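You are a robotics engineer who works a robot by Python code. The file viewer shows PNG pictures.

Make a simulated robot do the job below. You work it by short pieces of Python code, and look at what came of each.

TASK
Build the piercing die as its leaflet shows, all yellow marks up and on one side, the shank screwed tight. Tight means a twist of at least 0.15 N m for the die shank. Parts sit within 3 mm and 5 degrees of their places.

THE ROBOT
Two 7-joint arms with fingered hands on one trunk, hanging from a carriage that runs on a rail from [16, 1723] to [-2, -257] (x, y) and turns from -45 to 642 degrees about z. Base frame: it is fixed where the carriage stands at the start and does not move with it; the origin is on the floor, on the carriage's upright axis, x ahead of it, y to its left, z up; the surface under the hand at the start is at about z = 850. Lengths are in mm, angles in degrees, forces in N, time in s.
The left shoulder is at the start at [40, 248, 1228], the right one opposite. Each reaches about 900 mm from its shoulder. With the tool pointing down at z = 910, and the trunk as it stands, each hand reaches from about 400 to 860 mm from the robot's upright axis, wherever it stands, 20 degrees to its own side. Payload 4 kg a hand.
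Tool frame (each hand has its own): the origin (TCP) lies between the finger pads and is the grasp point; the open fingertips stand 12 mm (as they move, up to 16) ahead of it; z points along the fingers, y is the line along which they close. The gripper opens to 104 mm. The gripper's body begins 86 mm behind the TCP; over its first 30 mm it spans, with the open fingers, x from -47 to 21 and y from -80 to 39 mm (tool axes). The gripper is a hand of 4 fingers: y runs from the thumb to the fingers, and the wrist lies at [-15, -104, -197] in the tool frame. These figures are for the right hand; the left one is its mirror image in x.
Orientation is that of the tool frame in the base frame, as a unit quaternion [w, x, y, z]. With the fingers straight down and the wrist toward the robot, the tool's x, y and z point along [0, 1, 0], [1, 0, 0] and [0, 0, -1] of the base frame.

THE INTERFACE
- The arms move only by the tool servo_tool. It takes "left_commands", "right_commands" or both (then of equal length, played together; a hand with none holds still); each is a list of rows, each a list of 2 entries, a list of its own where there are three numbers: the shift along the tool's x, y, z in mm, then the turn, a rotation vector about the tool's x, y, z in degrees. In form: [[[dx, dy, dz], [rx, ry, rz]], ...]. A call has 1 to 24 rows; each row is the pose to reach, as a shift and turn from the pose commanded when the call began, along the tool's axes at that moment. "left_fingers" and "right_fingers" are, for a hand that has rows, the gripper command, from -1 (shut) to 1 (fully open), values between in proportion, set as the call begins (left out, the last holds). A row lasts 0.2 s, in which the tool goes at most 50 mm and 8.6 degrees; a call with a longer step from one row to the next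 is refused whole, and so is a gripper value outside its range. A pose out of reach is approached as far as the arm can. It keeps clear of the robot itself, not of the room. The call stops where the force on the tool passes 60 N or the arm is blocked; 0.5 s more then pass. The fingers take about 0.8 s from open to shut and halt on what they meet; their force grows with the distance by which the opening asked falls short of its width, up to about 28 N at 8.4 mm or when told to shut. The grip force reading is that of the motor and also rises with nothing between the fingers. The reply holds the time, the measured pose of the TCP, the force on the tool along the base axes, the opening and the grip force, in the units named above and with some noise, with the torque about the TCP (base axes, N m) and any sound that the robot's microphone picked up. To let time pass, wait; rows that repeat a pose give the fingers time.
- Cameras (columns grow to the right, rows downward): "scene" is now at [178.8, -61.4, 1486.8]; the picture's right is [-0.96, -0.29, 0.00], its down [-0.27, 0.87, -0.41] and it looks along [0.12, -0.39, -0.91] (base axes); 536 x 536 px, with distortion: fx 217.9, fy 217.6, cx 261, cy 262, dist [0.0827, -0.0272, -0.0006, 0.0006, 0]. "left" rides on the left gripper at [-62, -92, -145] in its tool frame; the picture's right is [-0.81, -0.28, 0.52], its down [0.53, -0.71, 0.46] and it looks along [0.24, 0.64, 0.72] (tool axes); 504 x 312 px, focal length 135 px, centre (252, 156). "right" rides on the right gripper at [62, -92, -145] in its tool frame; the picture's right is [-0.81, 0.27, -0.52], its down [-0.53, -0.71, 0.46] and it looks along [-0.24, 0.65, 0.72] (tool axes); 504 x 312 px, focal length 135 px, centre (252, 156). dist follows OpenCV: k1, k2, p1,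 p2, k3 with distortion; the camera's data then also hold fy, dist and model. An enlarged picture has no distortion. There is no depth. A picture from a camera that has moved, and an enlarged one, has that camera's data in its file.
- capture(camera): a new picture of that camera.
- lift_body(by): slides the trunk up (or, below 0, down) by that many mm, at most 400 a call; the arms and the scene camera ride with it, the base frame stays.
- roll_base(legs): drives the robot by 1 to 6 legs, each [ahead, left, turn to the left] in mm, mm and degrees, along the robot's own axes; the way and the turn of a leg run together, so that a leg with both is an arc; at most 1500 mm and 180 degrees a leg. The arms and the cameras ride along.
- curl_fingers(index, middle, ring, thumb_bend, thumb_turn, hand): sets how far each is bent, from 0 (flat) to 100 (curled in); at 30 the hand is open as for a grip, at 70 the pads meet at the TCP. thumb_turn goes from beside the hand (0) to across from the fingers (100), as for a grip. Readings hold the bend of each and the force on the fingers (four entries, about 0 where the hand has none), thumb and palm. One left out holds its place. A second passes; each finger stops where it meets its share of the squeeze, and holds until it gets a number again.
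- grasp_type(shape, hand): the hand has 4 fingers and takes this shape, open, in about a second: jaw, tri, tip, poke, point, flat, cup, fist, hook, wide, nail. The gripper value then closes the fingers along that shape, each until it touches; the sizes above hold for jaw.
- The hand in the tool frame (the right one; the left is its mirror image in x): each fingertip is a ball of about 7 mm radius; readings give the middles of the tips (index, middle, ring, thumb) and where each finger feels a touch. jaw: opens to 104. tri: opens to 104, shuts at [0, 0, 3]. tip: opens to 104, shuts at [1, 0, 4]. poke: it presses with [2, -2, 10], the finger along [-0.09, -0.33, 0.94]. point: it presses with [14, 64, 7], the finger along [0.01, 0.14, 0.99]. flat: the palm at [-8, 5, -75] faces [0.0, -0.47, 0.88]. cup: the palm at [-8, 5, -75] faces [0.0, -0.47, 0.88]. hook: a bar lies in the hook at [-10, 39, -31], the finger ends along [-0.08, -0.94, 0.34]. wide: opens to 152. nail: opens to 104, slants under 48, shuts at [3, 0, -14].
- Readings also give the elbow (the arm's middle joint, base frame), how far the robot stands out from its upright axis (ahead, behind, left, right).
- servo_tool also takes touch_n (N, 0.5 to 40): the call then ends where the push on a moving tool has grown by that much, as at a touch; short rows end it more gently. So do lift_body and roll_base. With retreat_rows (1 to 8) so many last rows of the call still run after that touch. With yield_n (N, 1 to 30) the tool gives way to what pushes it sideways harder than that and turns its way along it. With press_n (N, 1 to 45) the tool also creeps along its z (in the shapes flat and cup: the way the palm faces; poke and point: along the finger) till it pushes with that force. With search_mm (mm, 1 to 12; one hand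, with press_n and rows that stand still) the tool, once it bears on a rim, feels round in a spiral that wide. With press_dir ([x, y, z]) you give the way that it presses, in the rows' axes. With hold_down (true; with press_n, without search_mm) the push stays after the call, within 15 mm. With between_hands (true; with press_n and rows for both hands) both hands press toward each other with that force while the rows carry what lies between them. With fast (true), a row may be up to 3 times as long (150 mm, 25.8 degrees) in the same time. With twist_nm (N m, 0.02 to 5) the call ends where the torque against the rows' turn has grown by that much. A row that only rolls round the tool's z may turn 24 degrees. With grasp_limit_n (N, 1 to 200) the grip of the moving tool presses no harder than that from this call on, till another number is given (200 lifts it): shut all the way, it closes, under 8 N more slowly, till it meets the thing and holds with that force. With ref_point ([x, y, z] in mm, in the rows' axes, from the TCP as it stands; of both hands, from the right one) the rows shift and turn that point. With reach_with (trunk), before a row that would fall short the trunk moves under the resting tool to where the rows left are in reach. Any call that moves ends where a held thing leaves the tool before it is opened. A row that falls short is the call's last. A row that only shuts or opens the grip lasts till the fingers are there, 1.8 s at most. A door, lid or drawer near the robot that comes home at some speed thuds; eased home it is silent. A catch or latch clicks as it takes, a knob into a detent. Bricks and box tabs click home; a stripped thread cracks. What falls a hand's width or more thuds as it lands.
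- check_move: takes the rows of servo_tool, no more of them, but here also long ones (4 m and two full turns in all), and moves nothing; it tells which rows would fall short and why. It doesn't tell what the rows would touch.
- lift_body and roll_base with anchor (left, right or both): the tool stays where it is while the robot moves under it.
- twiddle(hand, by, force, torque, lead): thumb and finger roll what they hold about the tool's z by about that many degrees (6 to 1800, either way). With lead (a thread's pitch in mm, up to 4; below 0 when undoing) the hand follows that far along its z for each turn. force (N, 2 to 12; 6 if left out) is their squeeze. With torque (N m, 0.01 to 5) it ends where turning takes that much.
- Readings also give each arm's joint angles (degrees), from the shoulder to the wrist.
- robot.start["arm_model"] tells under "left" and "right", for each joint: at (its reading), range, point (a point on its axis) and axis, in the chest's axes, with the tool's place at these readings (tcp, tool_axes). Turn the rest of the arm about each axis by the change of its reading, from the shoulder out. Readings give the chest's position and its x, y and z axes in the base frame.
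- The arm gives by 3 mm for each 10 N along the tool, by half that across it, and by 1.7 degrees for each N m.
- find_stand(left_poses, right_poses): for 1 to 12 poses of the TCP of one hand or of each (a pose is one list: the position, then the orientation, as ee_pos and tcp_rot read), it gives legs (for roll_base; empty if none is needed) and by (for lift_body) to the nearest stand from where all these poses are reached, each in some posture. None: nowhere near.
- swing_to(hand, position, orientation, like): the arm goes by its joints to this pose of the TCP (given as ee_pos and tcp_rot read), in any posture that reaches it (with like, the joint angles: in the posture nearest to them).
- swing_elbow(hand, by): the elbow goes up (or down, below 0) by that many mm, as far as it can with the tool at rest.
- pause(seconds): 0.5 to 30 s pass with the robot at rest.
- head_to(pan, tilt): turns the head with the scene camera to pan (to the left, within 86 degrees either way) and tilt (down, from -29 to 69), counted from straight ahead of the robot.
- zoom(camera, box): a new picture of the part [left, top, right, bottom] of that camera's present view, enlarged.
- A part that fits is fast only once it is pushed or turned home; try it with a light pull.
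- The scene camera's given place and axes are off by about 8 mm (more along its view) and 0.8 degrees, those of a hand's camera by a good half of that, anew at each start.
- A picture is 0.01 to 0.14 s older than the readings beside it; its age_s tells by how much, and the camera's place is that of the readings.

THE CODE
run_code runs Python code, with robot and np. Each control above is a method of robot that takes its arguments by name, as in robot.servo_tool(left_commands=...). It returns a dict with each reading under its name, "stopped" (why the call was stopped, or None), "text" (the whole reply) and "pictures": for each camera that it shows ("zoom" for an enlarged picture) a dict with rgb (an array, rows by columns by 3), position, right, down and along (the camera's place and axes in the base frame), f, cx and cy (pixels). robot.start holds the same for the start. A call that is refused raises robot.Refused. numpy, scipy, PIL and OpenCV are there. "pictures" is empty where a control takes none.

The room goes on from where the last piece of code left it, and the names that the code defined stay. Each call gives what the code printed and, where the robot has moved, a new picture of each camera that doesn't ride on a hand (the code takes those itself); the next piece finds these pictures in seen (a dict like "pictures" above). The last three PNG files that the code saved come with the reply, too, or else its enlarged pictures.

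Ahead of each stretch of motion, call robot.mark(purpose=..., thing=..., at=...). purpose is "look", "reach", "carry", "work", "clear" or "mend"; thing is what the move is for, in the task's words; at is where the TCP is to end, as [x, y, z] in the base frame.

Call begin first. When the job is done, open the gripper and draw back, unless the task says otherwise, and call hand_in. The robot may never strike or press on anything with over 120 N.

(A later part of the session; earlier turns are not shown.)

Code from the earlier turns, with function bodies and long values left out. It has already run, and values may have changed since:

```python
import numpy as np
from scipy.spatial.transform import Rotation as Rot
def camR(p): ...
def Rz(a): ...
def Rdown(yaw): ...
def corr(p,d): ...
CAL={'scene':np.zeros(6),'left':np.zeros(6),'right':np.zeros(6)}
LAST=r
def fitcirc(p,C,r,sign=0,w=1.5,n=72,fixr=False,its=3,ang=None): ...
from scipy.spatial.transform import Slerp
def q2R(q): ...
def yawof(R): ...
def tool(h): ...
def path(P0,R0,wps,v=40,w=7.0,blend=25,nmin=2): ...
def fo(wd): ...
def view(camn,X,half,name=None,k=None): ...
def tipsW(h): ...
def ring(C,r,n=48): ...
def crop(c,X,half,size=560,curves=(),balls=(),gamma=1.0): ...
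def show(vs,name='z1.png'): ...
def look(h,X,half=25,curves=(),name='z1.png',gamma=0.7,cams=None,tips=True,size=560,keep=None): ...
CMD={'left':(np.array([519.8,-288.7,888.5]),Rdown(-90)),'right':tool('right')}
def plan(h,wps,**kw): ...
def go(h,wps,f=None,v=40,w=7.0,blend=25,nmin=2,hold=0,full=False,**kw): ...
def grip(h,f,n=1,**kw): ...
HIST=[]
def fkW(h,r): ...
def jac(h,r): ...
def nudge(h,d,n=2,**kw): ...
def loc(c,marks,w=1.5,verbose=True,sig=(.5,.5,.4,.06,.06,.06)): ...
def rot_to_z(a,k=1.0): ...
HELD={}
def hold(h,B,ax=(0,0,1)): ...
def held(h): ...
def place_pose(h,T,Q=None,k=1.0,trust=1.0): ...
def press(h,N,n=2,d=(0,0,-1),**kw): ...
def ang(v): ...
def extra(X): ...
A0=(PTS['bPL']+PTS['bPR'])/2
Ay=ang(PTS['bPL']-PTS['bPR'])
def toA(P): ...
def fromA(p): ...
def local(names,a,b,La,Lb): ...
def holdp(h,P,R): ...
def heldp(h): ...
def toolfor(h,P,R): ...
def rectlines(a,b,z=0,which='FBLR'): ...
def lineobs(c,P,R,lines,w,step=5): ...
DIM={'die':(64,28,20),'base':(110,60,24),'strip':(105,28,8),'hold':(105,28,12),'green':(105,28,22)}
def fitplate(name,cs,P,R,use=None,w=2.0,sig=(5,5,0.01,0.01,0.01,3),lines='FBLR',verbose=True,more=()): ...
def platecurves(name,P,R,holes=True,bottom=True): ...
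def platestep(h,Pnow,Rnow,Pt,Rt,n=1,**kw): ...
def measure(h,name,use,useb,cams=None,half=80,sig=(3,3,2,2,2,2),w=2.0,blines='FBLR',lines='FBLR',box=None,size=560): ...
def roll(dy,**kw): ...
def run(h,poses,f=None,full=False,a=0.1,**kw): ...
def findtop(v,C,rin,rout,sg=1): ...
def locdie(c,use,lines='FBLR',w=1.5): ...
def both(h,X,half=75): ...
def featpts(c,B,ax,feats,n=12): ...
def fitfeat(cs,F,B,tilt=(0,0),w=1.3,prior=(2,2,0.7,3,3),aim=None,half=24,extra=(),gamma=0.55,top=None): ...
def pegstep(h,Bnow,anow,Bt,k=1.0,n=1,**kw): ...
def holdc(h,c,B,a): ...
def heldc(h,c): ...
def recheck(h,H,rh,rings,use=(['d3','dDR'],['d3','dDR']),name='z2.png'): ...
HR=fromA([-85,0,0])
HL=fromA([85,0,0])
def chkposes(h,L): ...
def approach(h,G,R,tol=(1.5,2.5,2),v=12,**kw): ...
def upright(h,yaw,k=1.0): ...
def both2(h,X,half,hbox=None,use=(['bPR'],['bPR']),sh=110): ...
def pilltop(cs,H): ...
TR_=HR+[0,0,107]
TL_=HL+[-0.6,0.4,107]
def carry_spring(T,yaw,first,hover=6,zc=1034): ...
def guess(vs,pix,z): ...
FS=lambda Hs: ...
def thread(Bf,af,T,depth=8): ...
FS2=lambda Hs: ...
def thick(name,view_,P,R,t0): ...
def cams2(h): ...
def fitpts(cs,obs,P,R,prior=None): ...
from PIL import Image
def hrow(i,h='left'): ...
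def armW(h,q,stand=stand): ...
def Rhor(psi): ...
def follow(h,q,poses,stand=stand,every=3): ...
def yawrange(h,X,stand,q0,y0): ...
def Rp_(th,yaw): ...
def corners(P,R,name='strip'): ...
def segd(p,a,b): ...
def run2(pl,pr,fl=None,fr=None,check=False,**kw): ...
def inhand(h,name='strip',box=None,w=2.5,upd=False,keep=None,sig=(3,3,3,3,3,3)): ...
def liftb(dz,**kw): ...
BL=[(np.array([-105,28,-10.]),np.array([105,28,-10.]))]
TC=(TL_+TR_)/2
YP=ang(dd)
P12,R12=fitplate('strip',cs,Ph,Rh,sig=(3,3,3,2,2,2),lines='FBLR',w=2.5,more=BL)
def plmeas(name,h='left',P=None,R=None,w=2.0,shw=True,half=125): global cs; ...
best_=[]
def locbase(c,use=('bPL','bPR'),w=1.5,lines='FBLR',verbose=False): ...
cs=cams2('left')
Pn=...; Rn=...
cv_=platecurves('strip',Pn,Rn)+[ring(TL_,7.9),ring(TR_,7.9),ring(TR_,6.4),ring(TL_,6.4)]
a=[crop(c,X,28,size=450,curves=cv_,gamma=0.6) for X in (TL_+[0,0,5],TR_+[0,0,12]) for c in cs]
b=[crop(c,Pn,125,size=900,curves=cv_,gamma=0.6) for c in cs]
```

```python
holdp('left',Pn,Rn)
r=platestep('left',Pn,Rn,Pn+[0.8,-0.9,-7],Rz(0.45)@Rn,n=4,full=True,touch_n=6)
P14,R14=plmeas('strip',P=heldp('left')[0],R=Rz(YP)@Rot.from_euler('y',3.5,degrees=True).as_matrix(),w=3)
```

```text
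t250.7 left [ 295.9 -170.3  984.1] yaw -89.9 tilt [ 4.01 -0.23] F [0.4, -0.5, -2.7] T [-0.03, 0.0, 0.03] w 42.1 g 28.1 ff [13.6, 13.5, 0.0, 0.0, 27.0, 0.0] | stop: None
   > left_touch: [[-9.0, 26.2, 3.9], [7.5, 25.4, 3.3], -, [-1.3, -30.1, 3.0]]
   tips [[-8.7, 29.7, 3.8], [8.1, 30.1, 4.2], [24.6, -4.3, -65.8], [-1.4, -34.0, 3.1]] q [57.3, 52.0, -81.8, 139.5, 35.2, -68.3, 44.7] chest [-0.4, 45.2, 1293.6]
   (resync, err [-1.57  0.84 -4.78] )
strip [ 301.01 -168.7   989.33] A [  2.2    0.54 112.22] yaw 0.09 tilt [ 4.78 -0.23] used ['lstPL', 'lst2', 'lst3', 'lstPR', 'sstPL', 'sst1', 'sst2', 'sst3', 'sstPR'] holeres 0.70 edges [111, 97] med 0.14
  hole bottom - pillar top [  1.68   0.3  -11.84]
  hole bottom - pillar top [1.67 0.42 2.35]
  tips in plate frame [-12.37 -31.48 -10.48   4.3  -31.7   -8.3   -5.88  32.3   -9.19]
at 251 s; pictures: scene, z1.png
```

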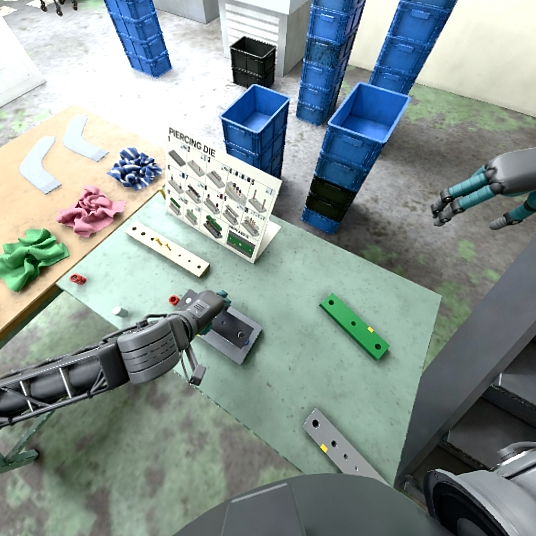

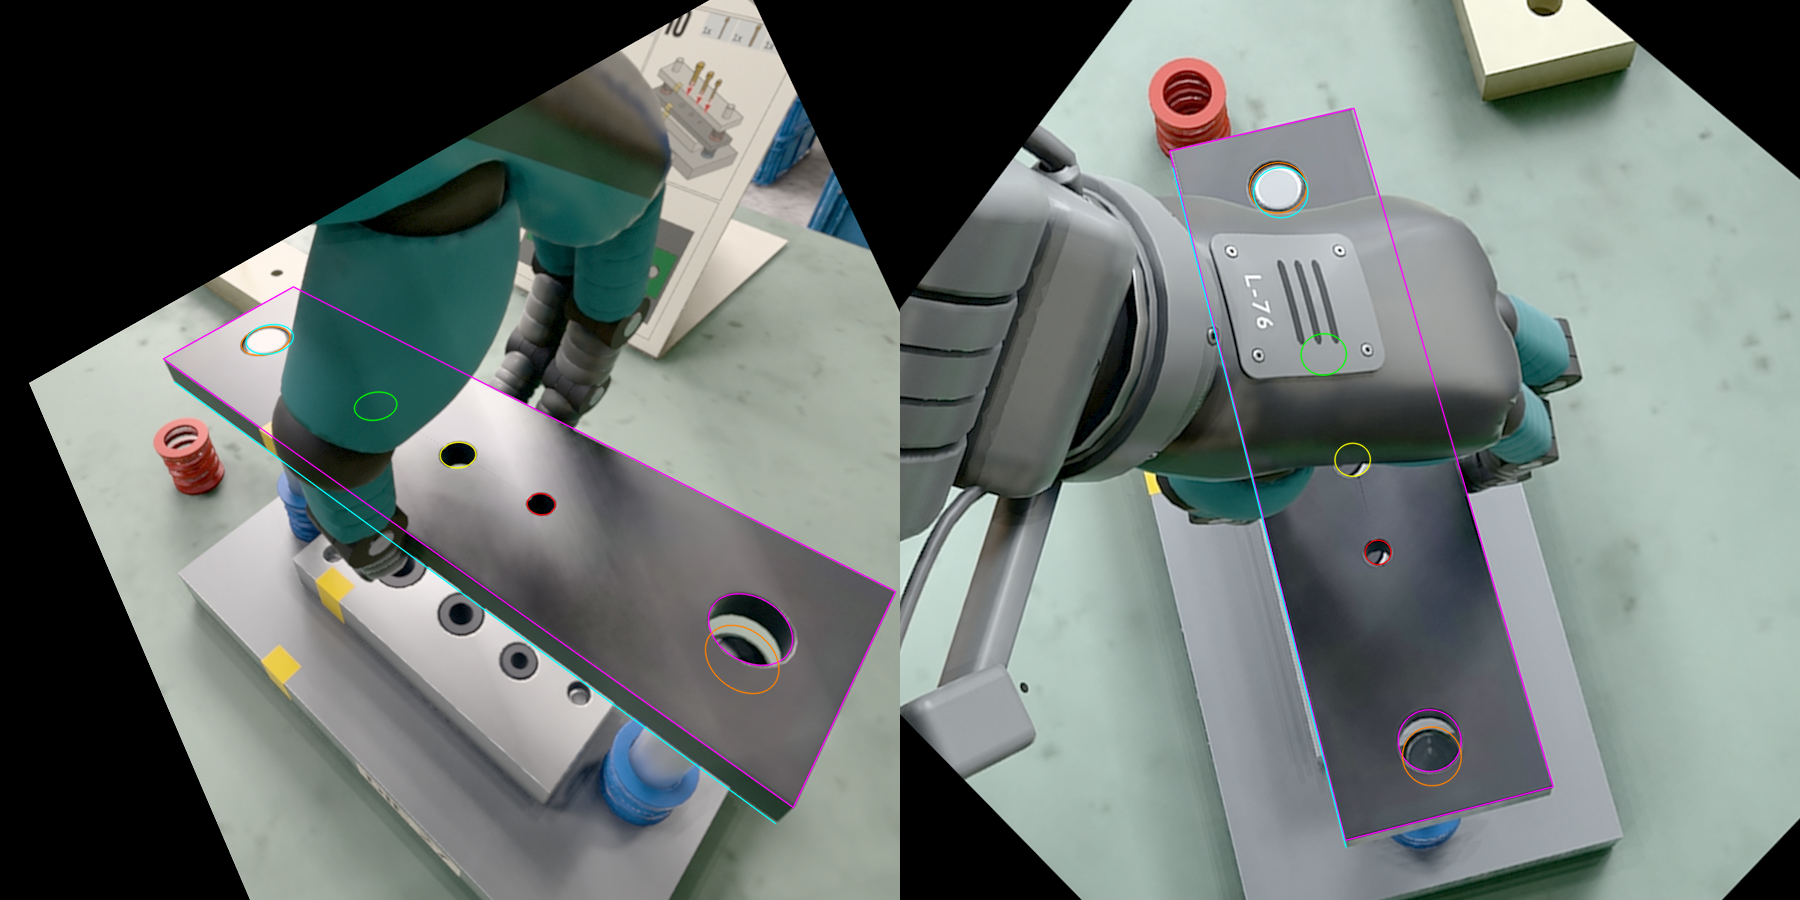

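```python
def platepath(h,Pnow,Rnow,targets,**kw):
    Pm,Rm=tool(h);Pc,Rc=CMD[h];poses=[]
    for Pt,Rt in targets:
        Q=Rt@Rnow.T;poses.append((Pc+(np.array(Pt)+Q@(Pm-Pnow)-Pm),Q@Rc))
    kw.setdefault('touch_n',6)
    return run(h,poses,a=0,**kw)
sl=Slerp([0,1],Rot.from_matrix([R14,Rz(YP)]))
tg=[(P14+[-1.2,-0.3,0],R14)]+[(P14+[-1.2-0.7*s,-0.3,-3*s],sl(s).as_matrix()) for s in (0.2,0.4,0.6,0.8,1.0)]
r=platepath('left',P14,R14,tg,full=True)
P15,R15=plmeas('strip',w=3)
```

```text
t252.2 left [ 296.5 -171.   982.9] yaw -89.8 tilt [ 8.69 -0.67] F [-0.2, -0.1, -2.7] T [-0.01, 0.02, 0.02] w 42.2 g 28.0 ff [13.3, 14.0, 0.0, 0.0, 27.6, 0.1] | stop: None
   > left_touch: [[-9.3, 26.8, 3.7], [8.4, 25.8, 4.2], -, [0.6, -30.1, 3.7]]
   tips [[-8.7, 29.7, 3.8], [8.2, 31.2, 4.1], [24.6, -4.3, -65.8], [1.4, -34.2, 2.4]] q [57.0, 49.7, -83.6, 140.3, 29.1, -72.5, 45.6] chest [-0.4, 45.3, 1293.6]
   err [ 2.04 -0.37  2.2 ]
strip [ 300.42 -169.47  987.44] A [  1.61  -0.24 110.33] yaw -0.61 tilt [ 0.35 -0.26] used ['lstPL', 'lst2', 'lst3', 'sstPL', 'sst3', 'sstPR'] holeres 0.23 edges [112, 102] med 0.15
  hole bottom - pillar top [ 2.14 -1.51 -7.19]
  hole bottom - pillar top [ 1.57  0.69 -6.15]
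  tips in plate frame [-11.15 -31.59  -9.18   5.62 -32.65  -6.79  -2.9   32.57  -7.28]
at 252 s; pictures: scene, z1.png
```

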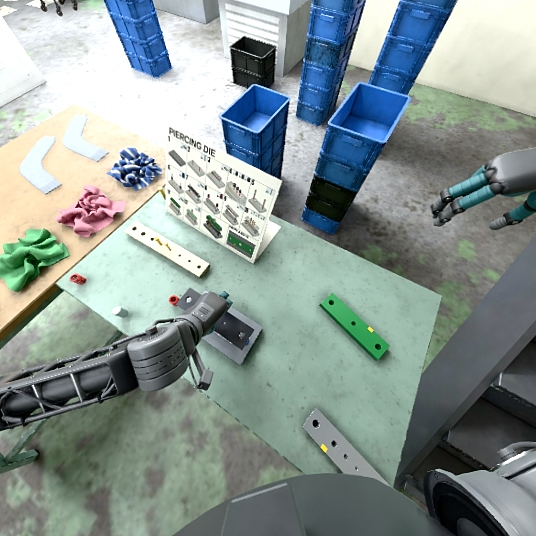

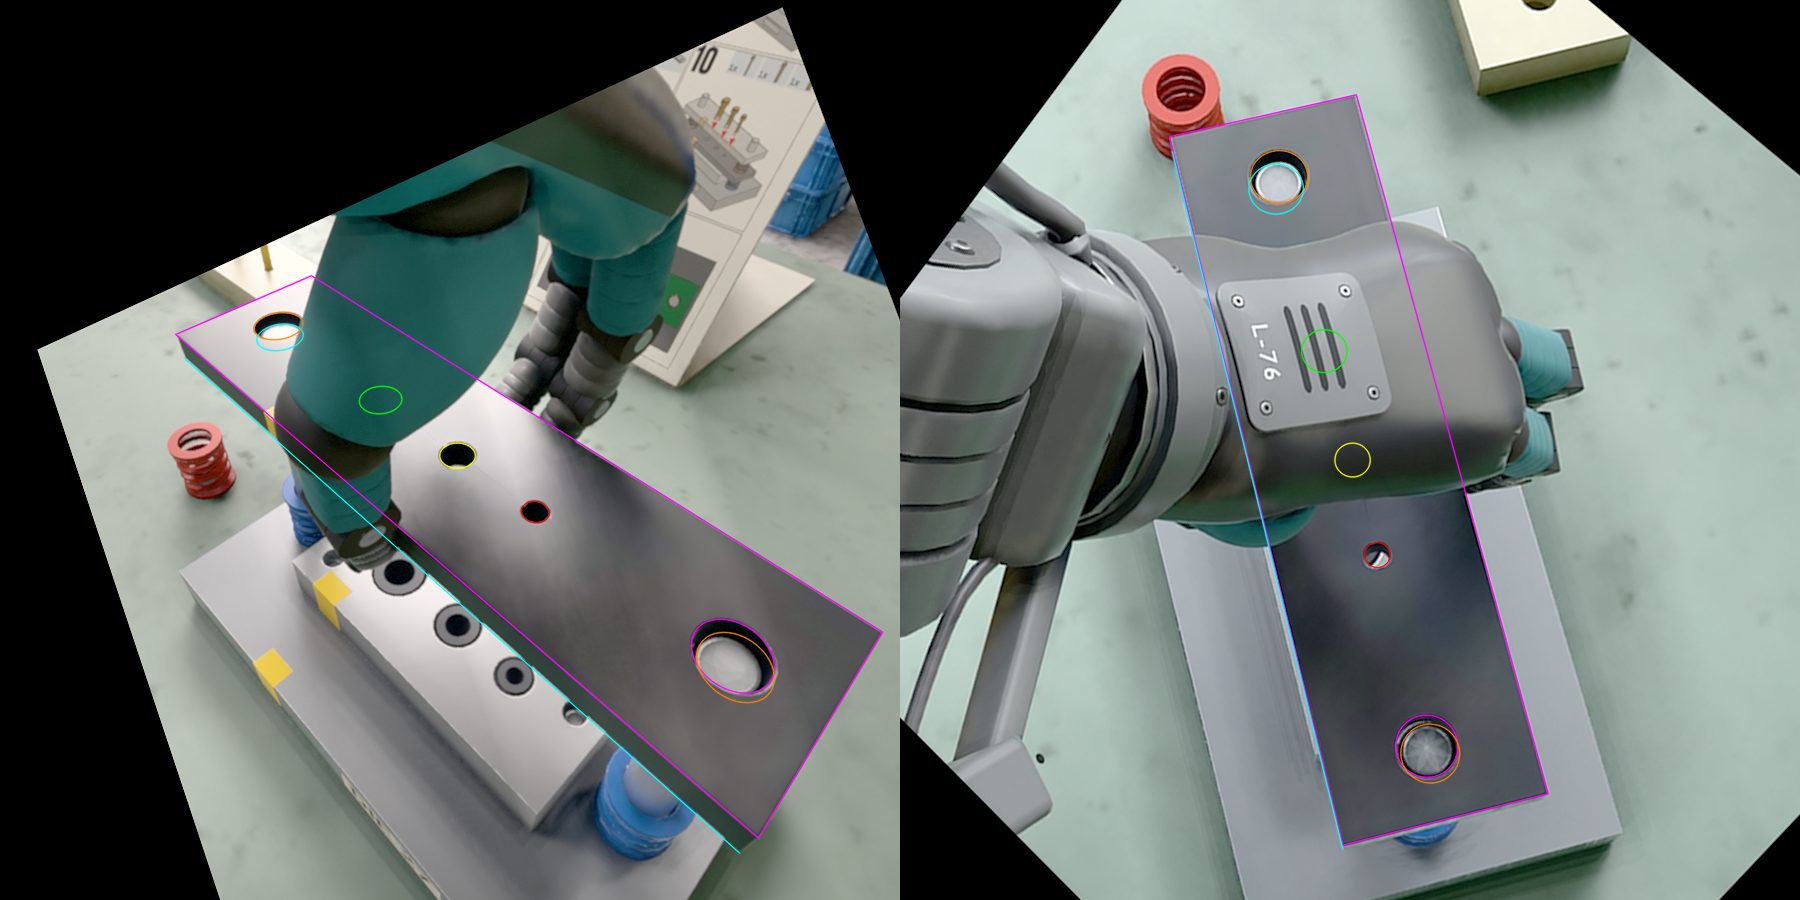

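```python
sl=Slerp([0,1],Rot.from_matrix([R15,Rz(Ay)]));Pe=fromA([0,0,27.7+10-3])
tg=[]
N=16
for i in range(1,N+1):
    s=i/N;k=min(1,i/4);tg.append((np.r_[P15[:2]+(Pe[:2]-P15[:2])*k,P15[2]+(Pe[2]-P15[2])*s],sl(k).as_matrix()))
r=platepath('left',P15,R15,tg,full=True,touch_n=7)
P16,R16=plmeas('strip',w=3)
```

```text
t255.7 left [ 294.3 -172.   909.3] yaw -89.3 tilt [ 9.37 -0.73] F [-0.5, 1.7, 0.6] T [0.09, 0.03, -0.03] w 42.2 g 28.0 ff [13.5, 13.8, 0.0, 0.0, 28.2, 0.0] | stop: None
   > left_touch: [[-8.5, 26.6, 3.8], [7.4, 26.1, 3.8], -, [0.3, -30.0, 2.7]]
   tips [[-8.7, 29.7, 3.8], [8.0, 30.6, 3.9], [24.6, -4.3, -65.8], [-0.4, -34.1, 3.0]] q [50.3, 48.1, -89.6, 133.6, 16.7, -66.6, 47.8] chest [-0.1, 45.4, 1293.5]
   (resync, err [ 1.41 -1.57  4.25] )
strip [ 298.22 -169.93  915.01] A [-0.58 -0.71 37.9 ] yaw 0.26 tilt [-0.12 -0.15] used ['lstPL', 'lst2', 'lst3', 'lstPR', 'sstPL', 'sst2', 'sst3', 'sstPR'] holeres 0.26 edges [104, 99] med 0.17
  hole bottom - pillar top [  0.04  -0.69 -78.93]
  hole bottom - pillar top [ -0.57  -1.07 -79.27]
  tips in plate frame [-11.35 -32.03 -10.32   5.16 -32.59  -7.71  -4.44  31.93  -9.33]
at 256 s; pictures: scene, z1.png
```

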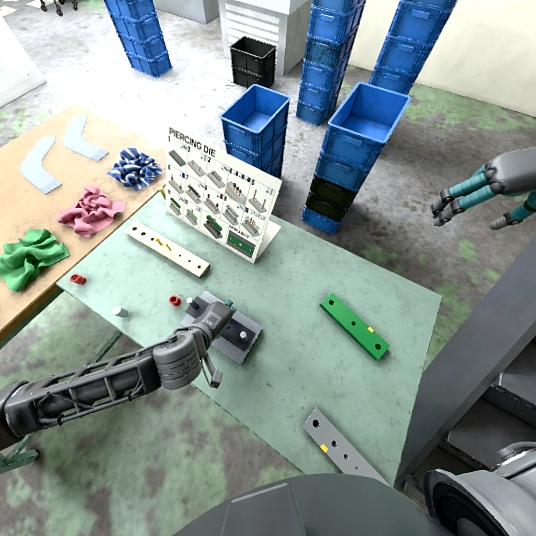

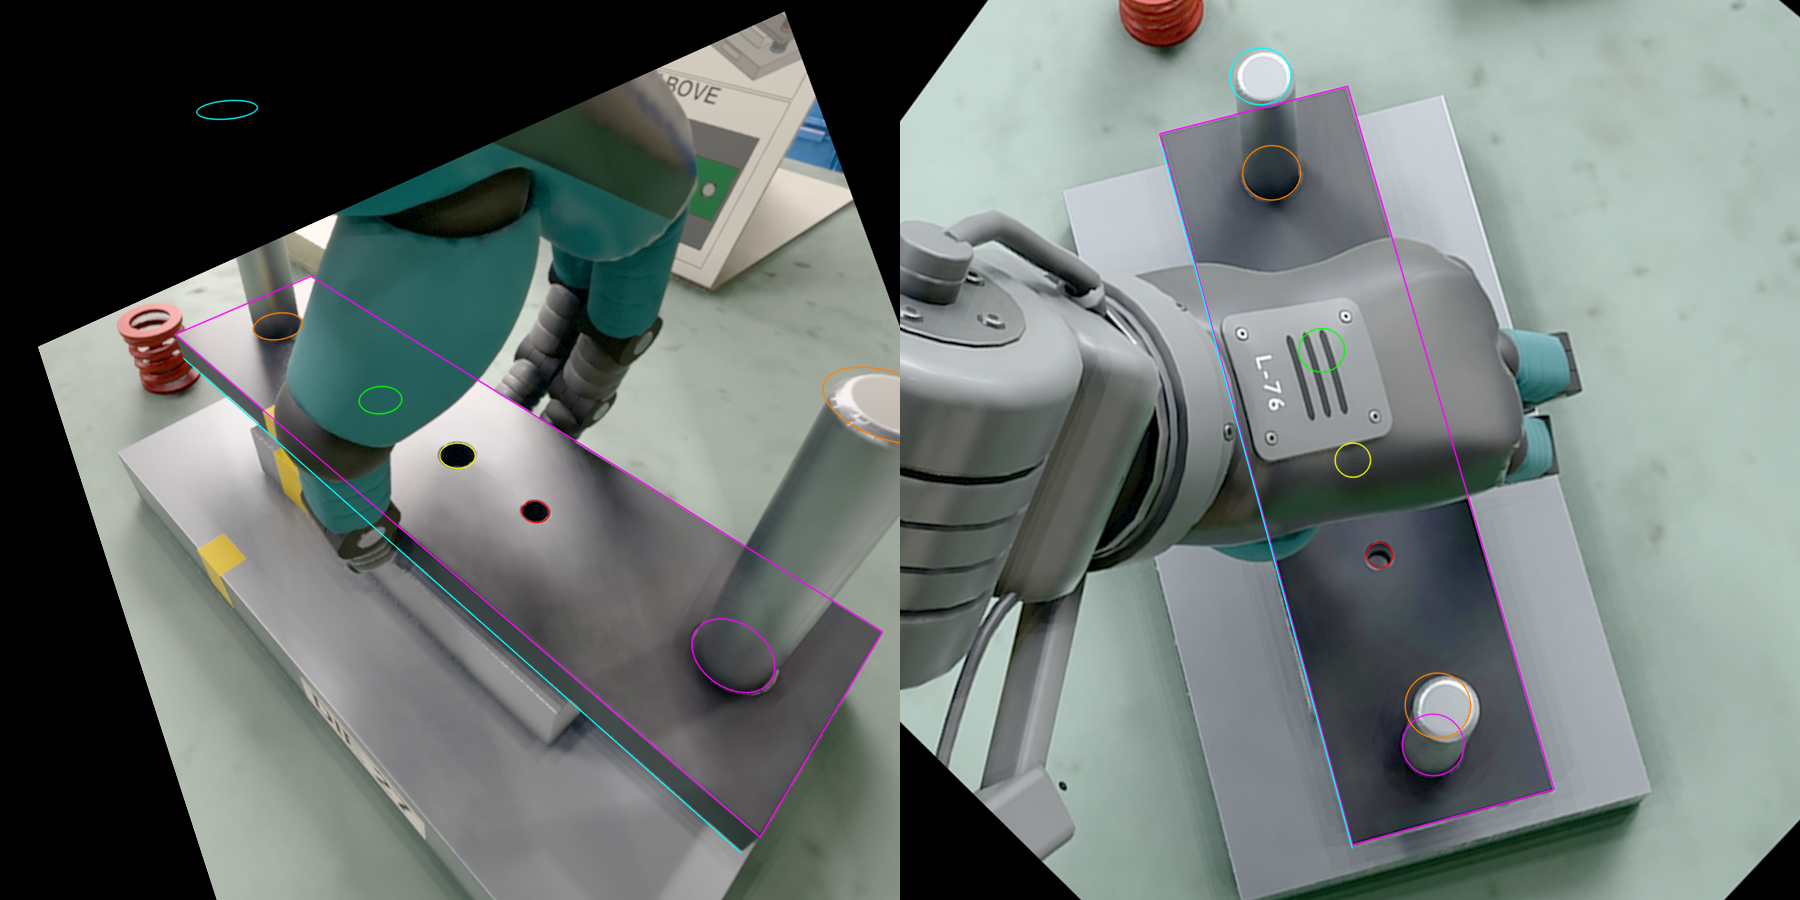

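```python
for i in range(84,102): 
    r=HIST[i];print(i,r['time'],r['left_ee_pos'],'yaw %.0f'%yawof(q2R(r['left_tcp_rot'])),'w',r['left_gripper_width'],'g',r['left_grasp_force'],r['left_wrist_force'])
```

```text
84 168.8 [697.9, -193.9, 900.6] yaw -90 w 44.8 g 0.0 [-0.4, -0.6, 0.4]
85 170.4 [699.3, -196.2, 878.9] yaw -90 w 44.8 g 0.0 [-0.5, -0.7, 0.0]
86 171.9 [699.4, -196.1, 878.8] yaw -90 w 20.8 g 8.5 [-0.5, -0.4, 0.2]
87 175.8 [215.8, -169.3, 1019.0] yaw -130 w 16.7 g 12.0 [0.0, 0.5, -0.1]
88 176.4 [215.7, -170.8, 1013.6] yaw -130 w 16.7 g 12.1 [0.4, 0.1, -0.3]
89 177.3 [217.2, -170.2, 1003.9] yaw -130 w 16.7 g 11.7 [-0.3, 0.3, -0.1]
90 181.3 [215.8, -170.7, 911.7] yaw -130 w 16.7 g 12.0 [0.2, 0.5, -0.6]
91 182.5 [215.9, -171.0, 912.2] yaw -130 w 44.1 g 0.1 [0.8, 0.2, -0.3]
92 183.9 [217.3, -172.5, 1005.7] yaw -130 w 44.7 g 0.0 [-0.4, -1.5, 1.3]
93 187.4 [735.5, -55.4, 901.5] yaw -90 w 44.7 g 0.1 [0.3, -0.7, -0.4]
94 188.8 [734.2, -51.5, 877.6] yaw -90 w 44.7 g 0.2 [-0.6, -0.1, 0.6]
95 190.3 [734.3, -51.5, 877.3] yaw -90 w 20.5 g 11.7 [-0.2, 0.2, 0.7]
96 193.4 [382.5, -171.4, 1014.4] yaw -108 w 18.6 g 9.1 [1.3, 0.1, 0.4]
97 194.1 [381.7, -169.7, 1011.7] yaw -108 w 18.6 g 8.4 [-0.3, -0.5, -0.8]
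98 195.1 [381.7, -171.0, 1001.5] yaw -108 w 18.2 g 7.6 [0.4, -0.2, -0.7]
99 199.1 [381.3, -171.2, 915.4] yaw -108 w 18.2 g 8.2 [0.2, 0.9, -0.1]
100 200.4 [381.4, -171.2, 915.6] yaw -108 w 44.3 g 0.1 [-0.2, 0.6, -0.4]
101 201.7 [380.1, -172.3, 1010.4] yaw -108 w 44.5 g 0.0 [0.4, -0.6, 0.3]
at 256 s; pictures: none, as the robot has not moved
```

```python
robot.mark(purpose='clear',thing='stripper plate',at=[298,-170,990])
r=grip('left',fo(70))
P,R=CMD['left'];red1=np.array([470.6,-155.3,884.3]);Y=-100
robot.mark(purpose='reach',thing='red spring 1',at=[float(v) for v in red1-[0,0,1.6]])
r=go('left',[(P+[0,0,50],R),(np.array([312,-168,1012.]),Rdown(-92)),(np.array([462,-157,1015.]),Rdown(Y))],v=42,blend=22) if False else None
poses=path(P,R,[(P+[0,0,50],R),(np.array([318,-168,1012.]),Rdown(-92)),(np.array([460,-157,1016.]),Rdown(Y)),(red1+[0,0,70],None),(red1+[0,0,22],None)],v=42,blend=20)
print([p.round() for p,_ in poses])
r=run('left',poses[:3]+poses[3:],full=True,a=0.5)
vs=look('left',red1,30,curves=[ring(red1,8.5),ring(red1,13.3)],tips=(0,1,3))
o=findtop(vs,red1,8.5,13.3)
```

```text
t257.1 left [ 294.5 -172.5  908.9] yaw -89.3 tilt [ 9.37 -0.62] F [0.5, -0.1, 0.4] T [0.03, 0.03, 0.01] w 71.6 g 0.0 ff [0.0, 0.1, 0.0, 0.0, 0.0, 0.1] | stop: None
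   tips [[-9.9, 42.1, 3.9], [8.8, 42.6, 3.7], [25.1, -7.1, -56.4], [0.3, -44.5, 2.8]] q [50.3, 48.1, -89.7, 133.6, 16.7, -66.6, 47.8] chest [-0.1, 45.1, 1293.3]
   err [ 0.2 -0.5 -0.4]
[array([ 294., -172.,  924.]), array([ 296., -172.,  955.]), array([ 309., -170.,  991.]), array([ 335., -167., 1012.]), array([ 374., -164., 1014.]), array([ 413., -161., 1015.]), array([ 450., -158., 1013.]), array([ 465., -156.,  985.]), array([ 470., -155.,  946.]), array([ 471., -155.,  917.]), array([ 471., -155.,  906.])]
t259.8 left [ 471.5 -153.7  904.1] yaw -100.0 tilt [-0.25 -0.21] F [1.2, 0.4, 0.8] T [0.0, -0.03, -0.02] w 71.2 g 0.1 ff [0.0, 0.0, 0.0, 0.0, 0.0, 0.0] | stop: None
   tips [[-9.9, 42.1, 3.9], [8.8, 42.6, 3.7], [25.0, -7.6, -54.8], [-0.2, -43.2, 3.1]] q [56.4, 64.6, -82.0, 111.7, 73.2, -37.7, -8.0] chest [0.5, 45.2, 1294.1]
   err [ 0.9  1.6 -2.2]
left in [0.23 1.66 0.  ] r8.53 e0.05 out [0.18 1.65 0.  ] r13.41 e0.05
scene in [ 0.16 -0.03  0.  ] r8.56 e0.05 out [0.14 0.05 0.  ] r13.32 e0.09
at 260 s; pictures: scene, z1.png
```

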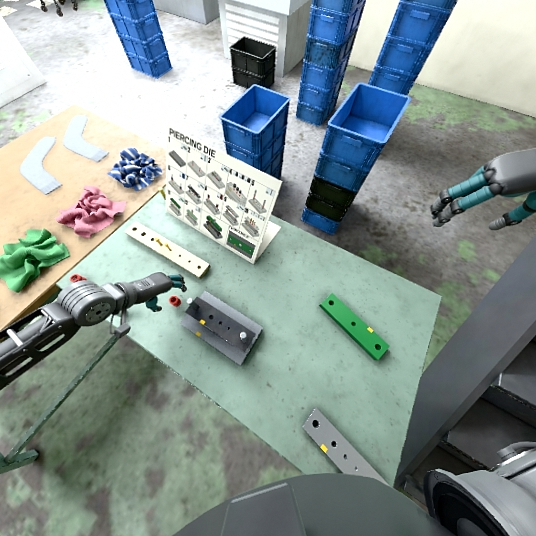

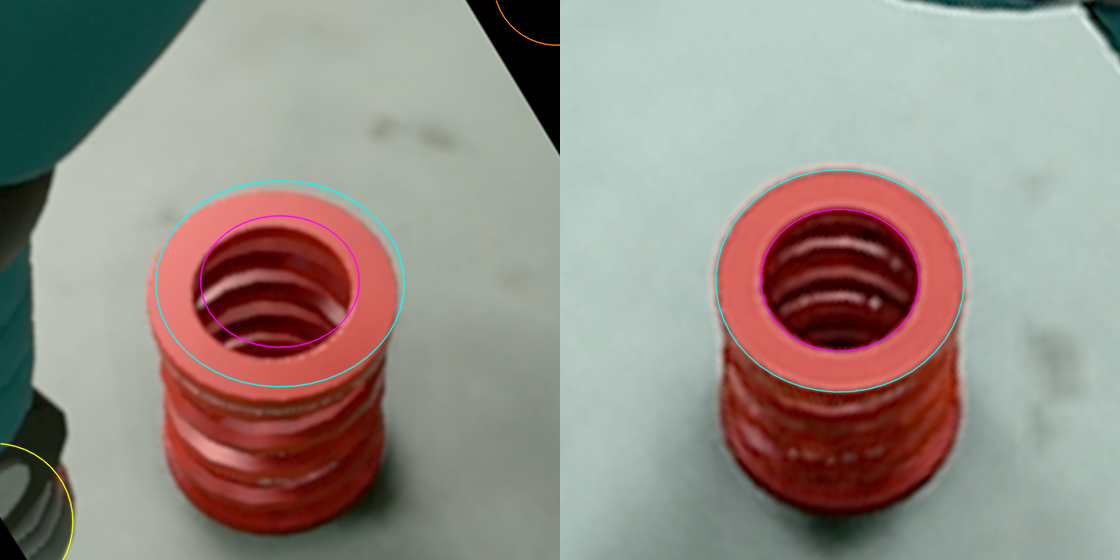

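```python
def pick_spring(C,Y):
    R=Rdown(Y);G=np.array(C)-[0,0,1.8]-R@[0.0,0.3,0]
    Gc=CMD['left'][0]+(G-tool('left')[0])*np.array([0.8,0.8,0.6])+(G-CMD['left'][0])*np.array([0.2,0.2,0.4])
    Gc=G+(CMD['left'][0]-tool('left')[0])*0.8
    go('left',[(Gc,R)],f=fo(44),v=12,a=0.2,touch_n=4)
    if LAST['stopped']: return False
    vs=look('left',C,30,curves=[ring(C,8.5),ring(C,13.3)],tips=(0,1,3));o=findtop(vs,C,8.5,13.3)
    P,R=tool('left');e=R.T@(o[0]-P);print('top in tool',e)
    if abs(e[0])>2.2 or abs(e[1])>3.5: return False
    r=grip('left',-1,grasp_limit_n=12)
    return o
o2=pick_spring(o[0],Y)
if o2:
    C=o2[0];vs=look('left',C,30,curves=[ring(C,8.5),ring(C,13.3)],tips=(0,1,3));o3=findtop(vs,C,8.5,13.3)
    P,R=tool('left');print('top in tool',R.T@(o3[0]-P))
```

```text
t261.3 left [ 471.2 -154.9  883.3] yaw -100.0 tilt [0.12 0.1 ] F [0.3, -0.8, -0.2] T [0.0, -0.01, -0.02] w 43.3 g 0.1 ff [0.1, 0.0, 0.0, 0.0, 0.0, 0.0] | stop: None
   err [ 0.67 -0.91 -0.08]
left in [ 0.52 -0.58  0.  ] r8.52 e0.04 out [ 0.48 -0.6   0.  ] r13.33 e0.05
scene in [-0.15 -1.81  0.  ] r8.59 e0.06 out [-0.17 -1.74  0.  ] r13.33 e0.10
top in tool [ 0.03 -0.7  -1.  ]
t263.1 left [ 471.  -154.9  883.3] yaw -100.0 tilt [ 0.11 -0.01] F [-0.2, 0.0, 0.1] T [0.0, -0.01, 0.0] w 19.2 g 7.9 ff [4.5, 5.2, 0.0, 0.0, 9.1, 0.0] | stop: None
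   > left_touch: [[-6.8, 11.7, 3.7], [6.9, 13.1, 3.6], -, [2.8, -11.7, 2.5]]
   tips [[-9.0, 15.8, 3.7], [9.1, 17.4, 4.0], [25.3, -7.5, -59.3], [0.6, -16.8, 3.2]] q [54.7, 63.2, -82.7, 110.0, 70.9, -36.1, -7.6] chest [0.5, 45.3, 1294.0]
   err [ 0.34 -0.73 -0.06]
left in [ 0.25 -2.14  0.  ] r8.45 e0.06 out [ 0.13 -2.35  0.  ] r13.17 e0.07
scene in [-0.33 -2.77  0.  ] r8.57 e0.06 out [-0.44 -2.9   0.  ] r13.31 e0.10
top in tool [ 0.85  1.33 -1.  ]
at 263 s; pictures: scene, z1.png
```

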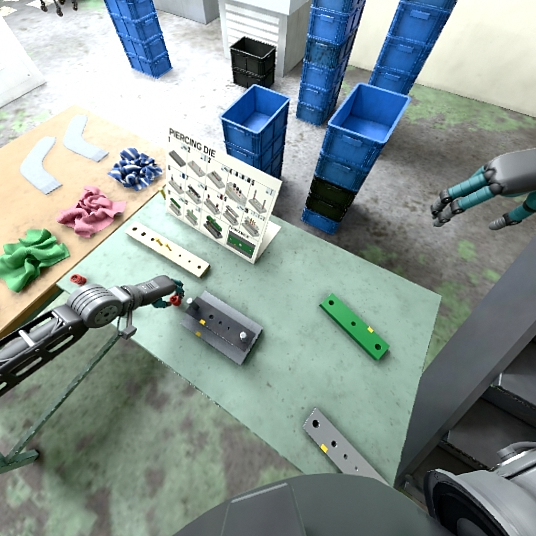

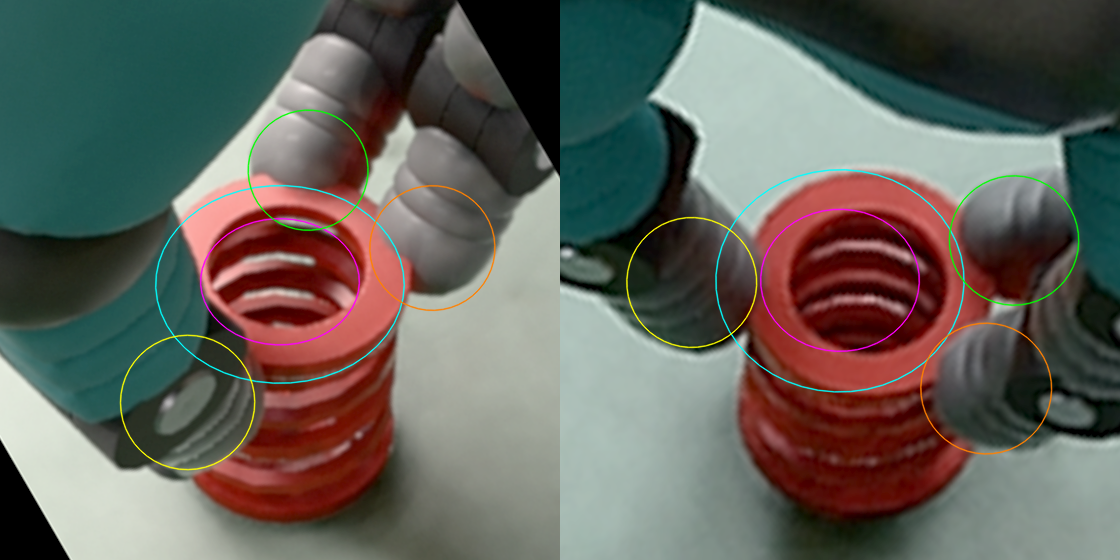

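```python
HS=31.2
hold('left',o3[0]-[0,0,HS],np.array([0,0,1.]))
sc=locbase(corr(view('scene',fromA([0,0,60]),150),CAL['scene']),use=[])
TLn,r_,e_=fitcirc(sc,TL_,6.4,0,w=1.8);TRn,r2_,e2_=fitcirc(sc,TR_,6.4,0,w=1.8);print(TLn-HL,r_,e_,TRn-HR,r2_,e2_)
P=CMD['left'][0]
robot.mark(purpose='carry',thing='red spring 1 onto the left pillar',at=[float(v) for v in HL+[0,0,37.9+HS-1]])
R=Rdown(-105);G=TLn-R@HELD['left'][0]
go('left',[(P+[0,0,60],None),([P[0]-8,P[1]-2,1034],None),([G[0]+10,G[1],1036],R),(G+[0,0,6],None)],v=42,w=7,blend=14,full=True,a=0.2)
cs=both2('left',fromA([0,0,40]),60,hbox=[215,100,390,270],sh=135)
cs=[locbase(c,use=[],lines='FBLR') for c in cs];print([c['dloc'] for c in cs])
B,a=held('left');print(B-TLn)
Bf,af=fitfeat(cs,FS(HS),B,extra=[ring(TLn,7.9)],aim=B+[0,0,10],half=30)
```

```text
[ -0.9   -0.37 107.  ] 6.725936509161059 0.0521354784917194 [ -1.15  -1.61 107.  ] 6.732967760802402 0.05146032019320934
t265.1 left [ 381.4 -169.3 1020.6] yaw -105.2 tilt [0.24 0.08] F [-0.3, -0.4, -0.6] T [-0.02, -0.04, 0.05] w 19.3 g 8.0 ff [3.5, 4.5, 0.0, 0.0, 7.2, 0.0] | stop: None
   > left_touch: [[-6.8, 11.9, 4.1], [6.5, 12.8, 4.5], -, [0.7, -12.3, 3.2]]
   tips [[-8.8, 16.6, 4.3], [8.2, 16.9, 4.2], [24.8, -4.4, -65.9], [0.0, -17.0, 3.0]] q [67.0, 63.5, -78.1, 129.0, 72.4, -52.9, 6.7] chest [0.4, 45.3, 1289.6]
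   err [-1.08 -0.37  0.29]
[array([-0.25,  0.11, -0.56]), array([ 0.03, -0.1 , -0.83])]
[-0.96 -0.33  6.29]
fit bottom [ 381.65 -170.38  989.87] tilt [ 0.45 -1.75] moved [-0.29  0.38 -0.53] n [33, 36] med 0.07
at 265 s; pictures: scene, z1.png
```

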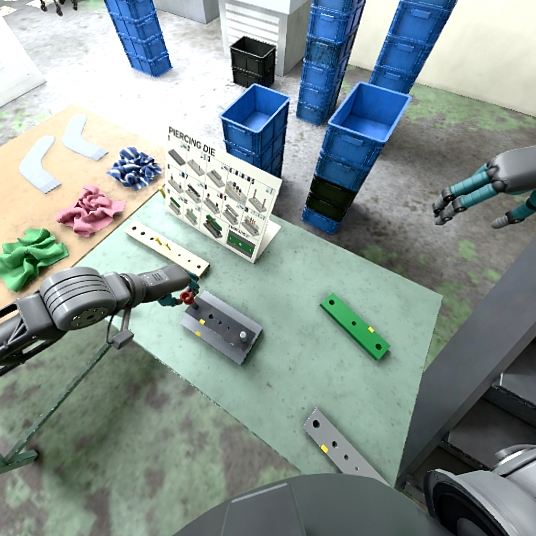

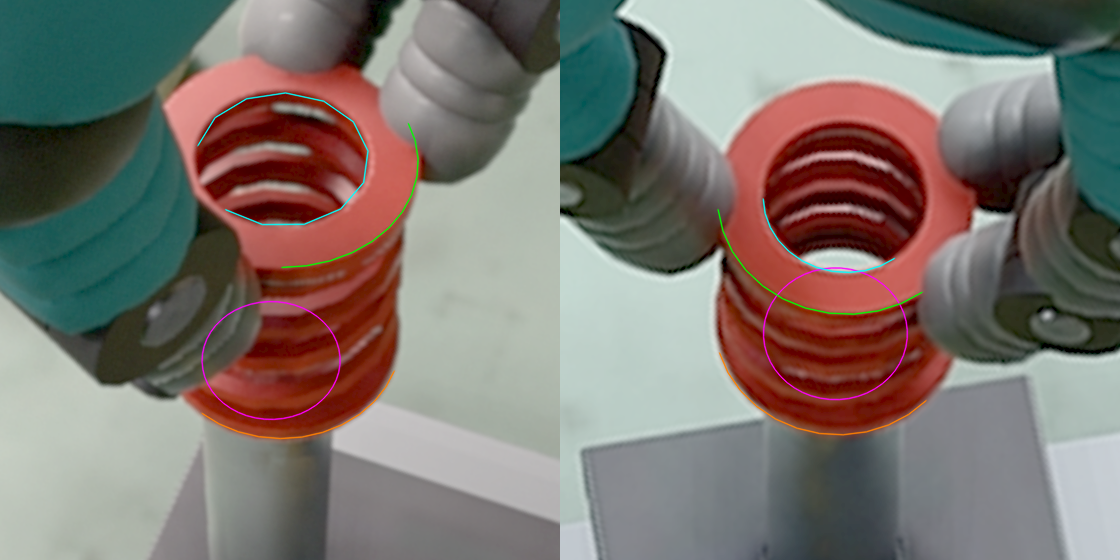

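```python
ok=thread(Bf,af,TLn)
if ok:
    B,a=held('left');dz=B[2]-915.0+1.5;P,R=CMD['left'];dxy=(HL-B)[:2]*0.5
    n=int(np.ceil(dz/5))
    r=run('left',[(P+np.r_[dxy*(i+1)/n,-dz*(i+1)/n],R) for i in range(n)],touch_n=2.5,full=True)
    B,a=held('left');print(B-HL)
    vs=look('left',HL+[0,0,55],35,curves=[ring(HL+[0,0,37.9],13.3),ring(HL+[0,0,37.9+HS],13.3)],tips=(0,1,3))
```

```text
t265.7 left [ 382.3 -169.2 1016.4] yaw -105.2 tilt [ 0.48 -1.57] F [0.3, -0.4, -0.4] T [0.0, 0.03, 0.02] w 19.3 g 9.1 ff [3.6, 4.4, 0.0, 0.1, 7.2, 0.0] | stop: None
   err [-1.   -0.99 -0.67]
left [ 0.22  0.73 -1.6 ]
t266.6 left [ 382.5 -169.1 1007.9] yaw -105.2 tilt [ 0.48 -1.57] F [-0.2, 0.3, -1.0] T [0.02, -0.04, 0.0] w 19.3 g 8.5 ff [3.6, 4.5, 0.0, 0.0, 7.3, 0.0] | stop: None
   err [-0.91 -1.26  0.43]
[-0.02 -0.63 -6.9 ]
t270.0 left [ 383.6 -169.6  945.5] yaw -105.2 tilt [ 0.48 -1.57] F [-1.5, 0.1, 1.5] T [0.01, 0.02, -0.03] w 19.8 g 9.5 ff [3.6, 4.8, 0.0, 0.1, 7.7, 0.1] | stop: stopped in row 13 (left hand): the force on the tool changed by as much as was asked; the commanded pose now lies on the row's line, as far along as the tool got
   > left_touch: [[-6.7, 11.4, 2.8], [8.1, 12.4, 2.8], -, [0.5, -12.6, 3.3]]
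   > stopped in row 13 (left hand): the force on the tool changed by as much as was asked; the commanded pose now lies on the row's line, as far along as the tool got
   tips [[-8.5, 15.4, 4.1], [8.7, 16.9, 3.1], [25.0, -4.0, -65.6], [0.0, -17.0, 3.0]] q [58.5, 62.8, -81.9, 125.2, 62.2, -43.6, 5.7] chest [0.4, 45.2, 1289.6]
   (resync, err [-0.27 -2.26  1.75] )
[ 0.18 -1.5  37.7 ]
at 270 s; pictures: scene, z1.png
```

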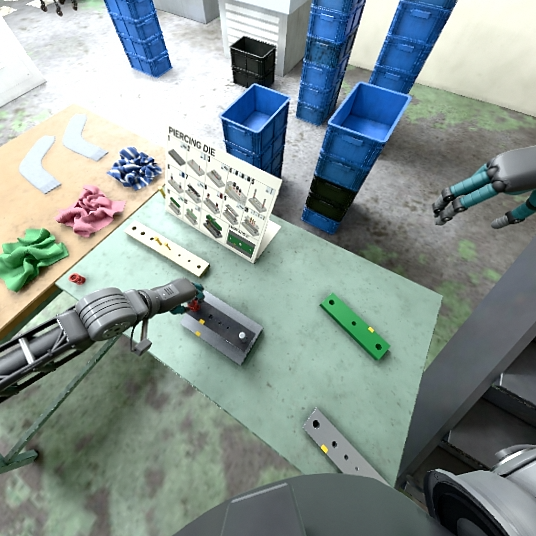

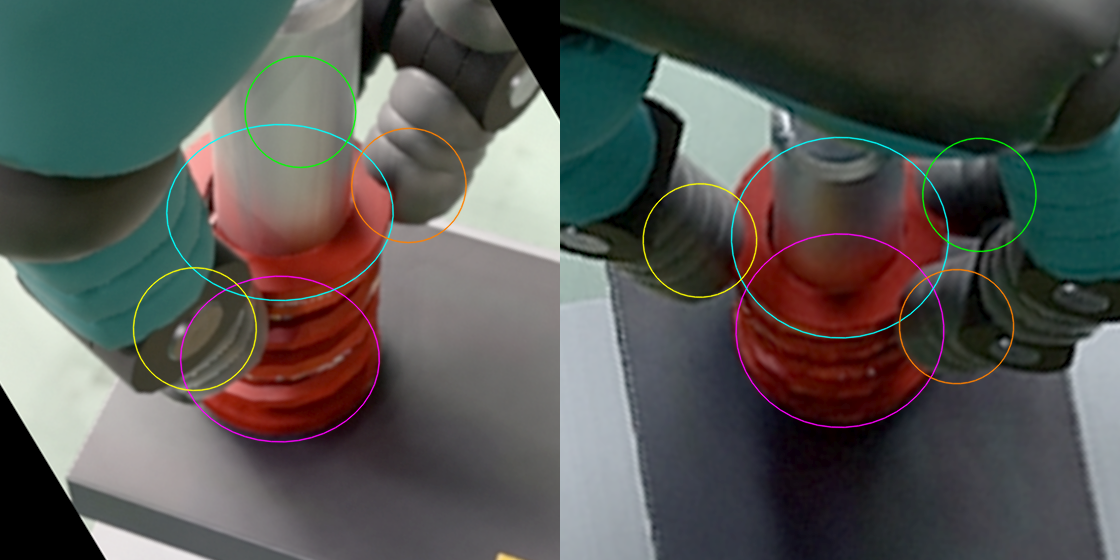

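```python
robot.mark(purpose='clear',thing='red spring 1',at=[384,-170,1008])
r=grip('left',fo(44))
P,R=CMD['left'];red2=np.array([782,-54.7,884.3]);Y=-90
robot.mark(purpose='reach',thing='red spring 2',at=[float(v) for v in red2-[0,0,2]])
wps=[([P[0],P[1],1012],R),([450,-150,1015],None),(red2+[-25,-7,85],Rdown(Y)),(red2+[0,0,50],None),(red2+[0,0,22],None)]
t=robot.check_move(left_commands=plan('left',wps,v=45,blend=14))['text'];print(t)
if 'every row' in t:
    r=go('left',wps,v=45,blend=14,full=True,a=0.5)
    vs=look('left',red2,30,curves=[ring(red2,8.5),ring(red2,13.3)],tips=(0,1,3))
    o=findtop(vs,red2,8.5,13.3)
```

```text
t271.3 left [ 383.8 -169.6  945.2] yaw -105.2 tilt [ 0.48 -1.57] F [-0.4, 0.3, 0.4] T [-0.02, -0.02, 0.03] w 43.7 g 0.1 ff [0.1, 0.1, 0.1, 0.1, 0.0, 0.0] | stop: None
   tips [[-8.9, 28.4, 3.9], [9.0, 29.1, 4.1], [25.3, -7.1, -56.5], [0.3, -29.8, 3.1]] q [58.5, 62.8, -81.9, 125.2, 62.2, -43.6, 5.7] chest [0.4, 45.2, 1289.6]
   err [ 0.2  0.  -0.3]
every row is in reach
left fingertips at the last pose, as now bent (base frame): [[772.0, -81.0, 903.0], [790.0, -81.0, 903.0], [806.0, -45.0, 963.0], [781.0, -22.0, 904.0]]
t274.5 left [780.5 -52.7 904.9] yaw -89.9 tilt [0. 0.] F [0.1, 0.8, -0.8] T [0.03, 0.04, 0.01] w 43.7 g 0.1 ff [0.0, 0.1, 0.0, 0.0, 0.0, 0.0] | stop: None
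   tips [[-8.9, 28.4, 3.9], [9.0, 29.1, 4.1], [25.3, -7.1, -56.5], [0.3, -29.8, 3.1]] q [58.8, 57.7, -69.5, 53.1, 115.2, -54.9, -65.5] chest [0.4, 45.2, 1289.8]
   err [-1.5  2.  -1.4]
left in [0.88 0.91 0.  ] r8.52 e0.05 out [0.93 0.96 0.  ] r13.36 e0.05
scene in [ 0.21 -0.15  0.  ] r8.61 e0.06 out [ 0.27 -0.05  0.  ] r13.39 e0.10
at 275 s; pictures: scene, z1.png
```

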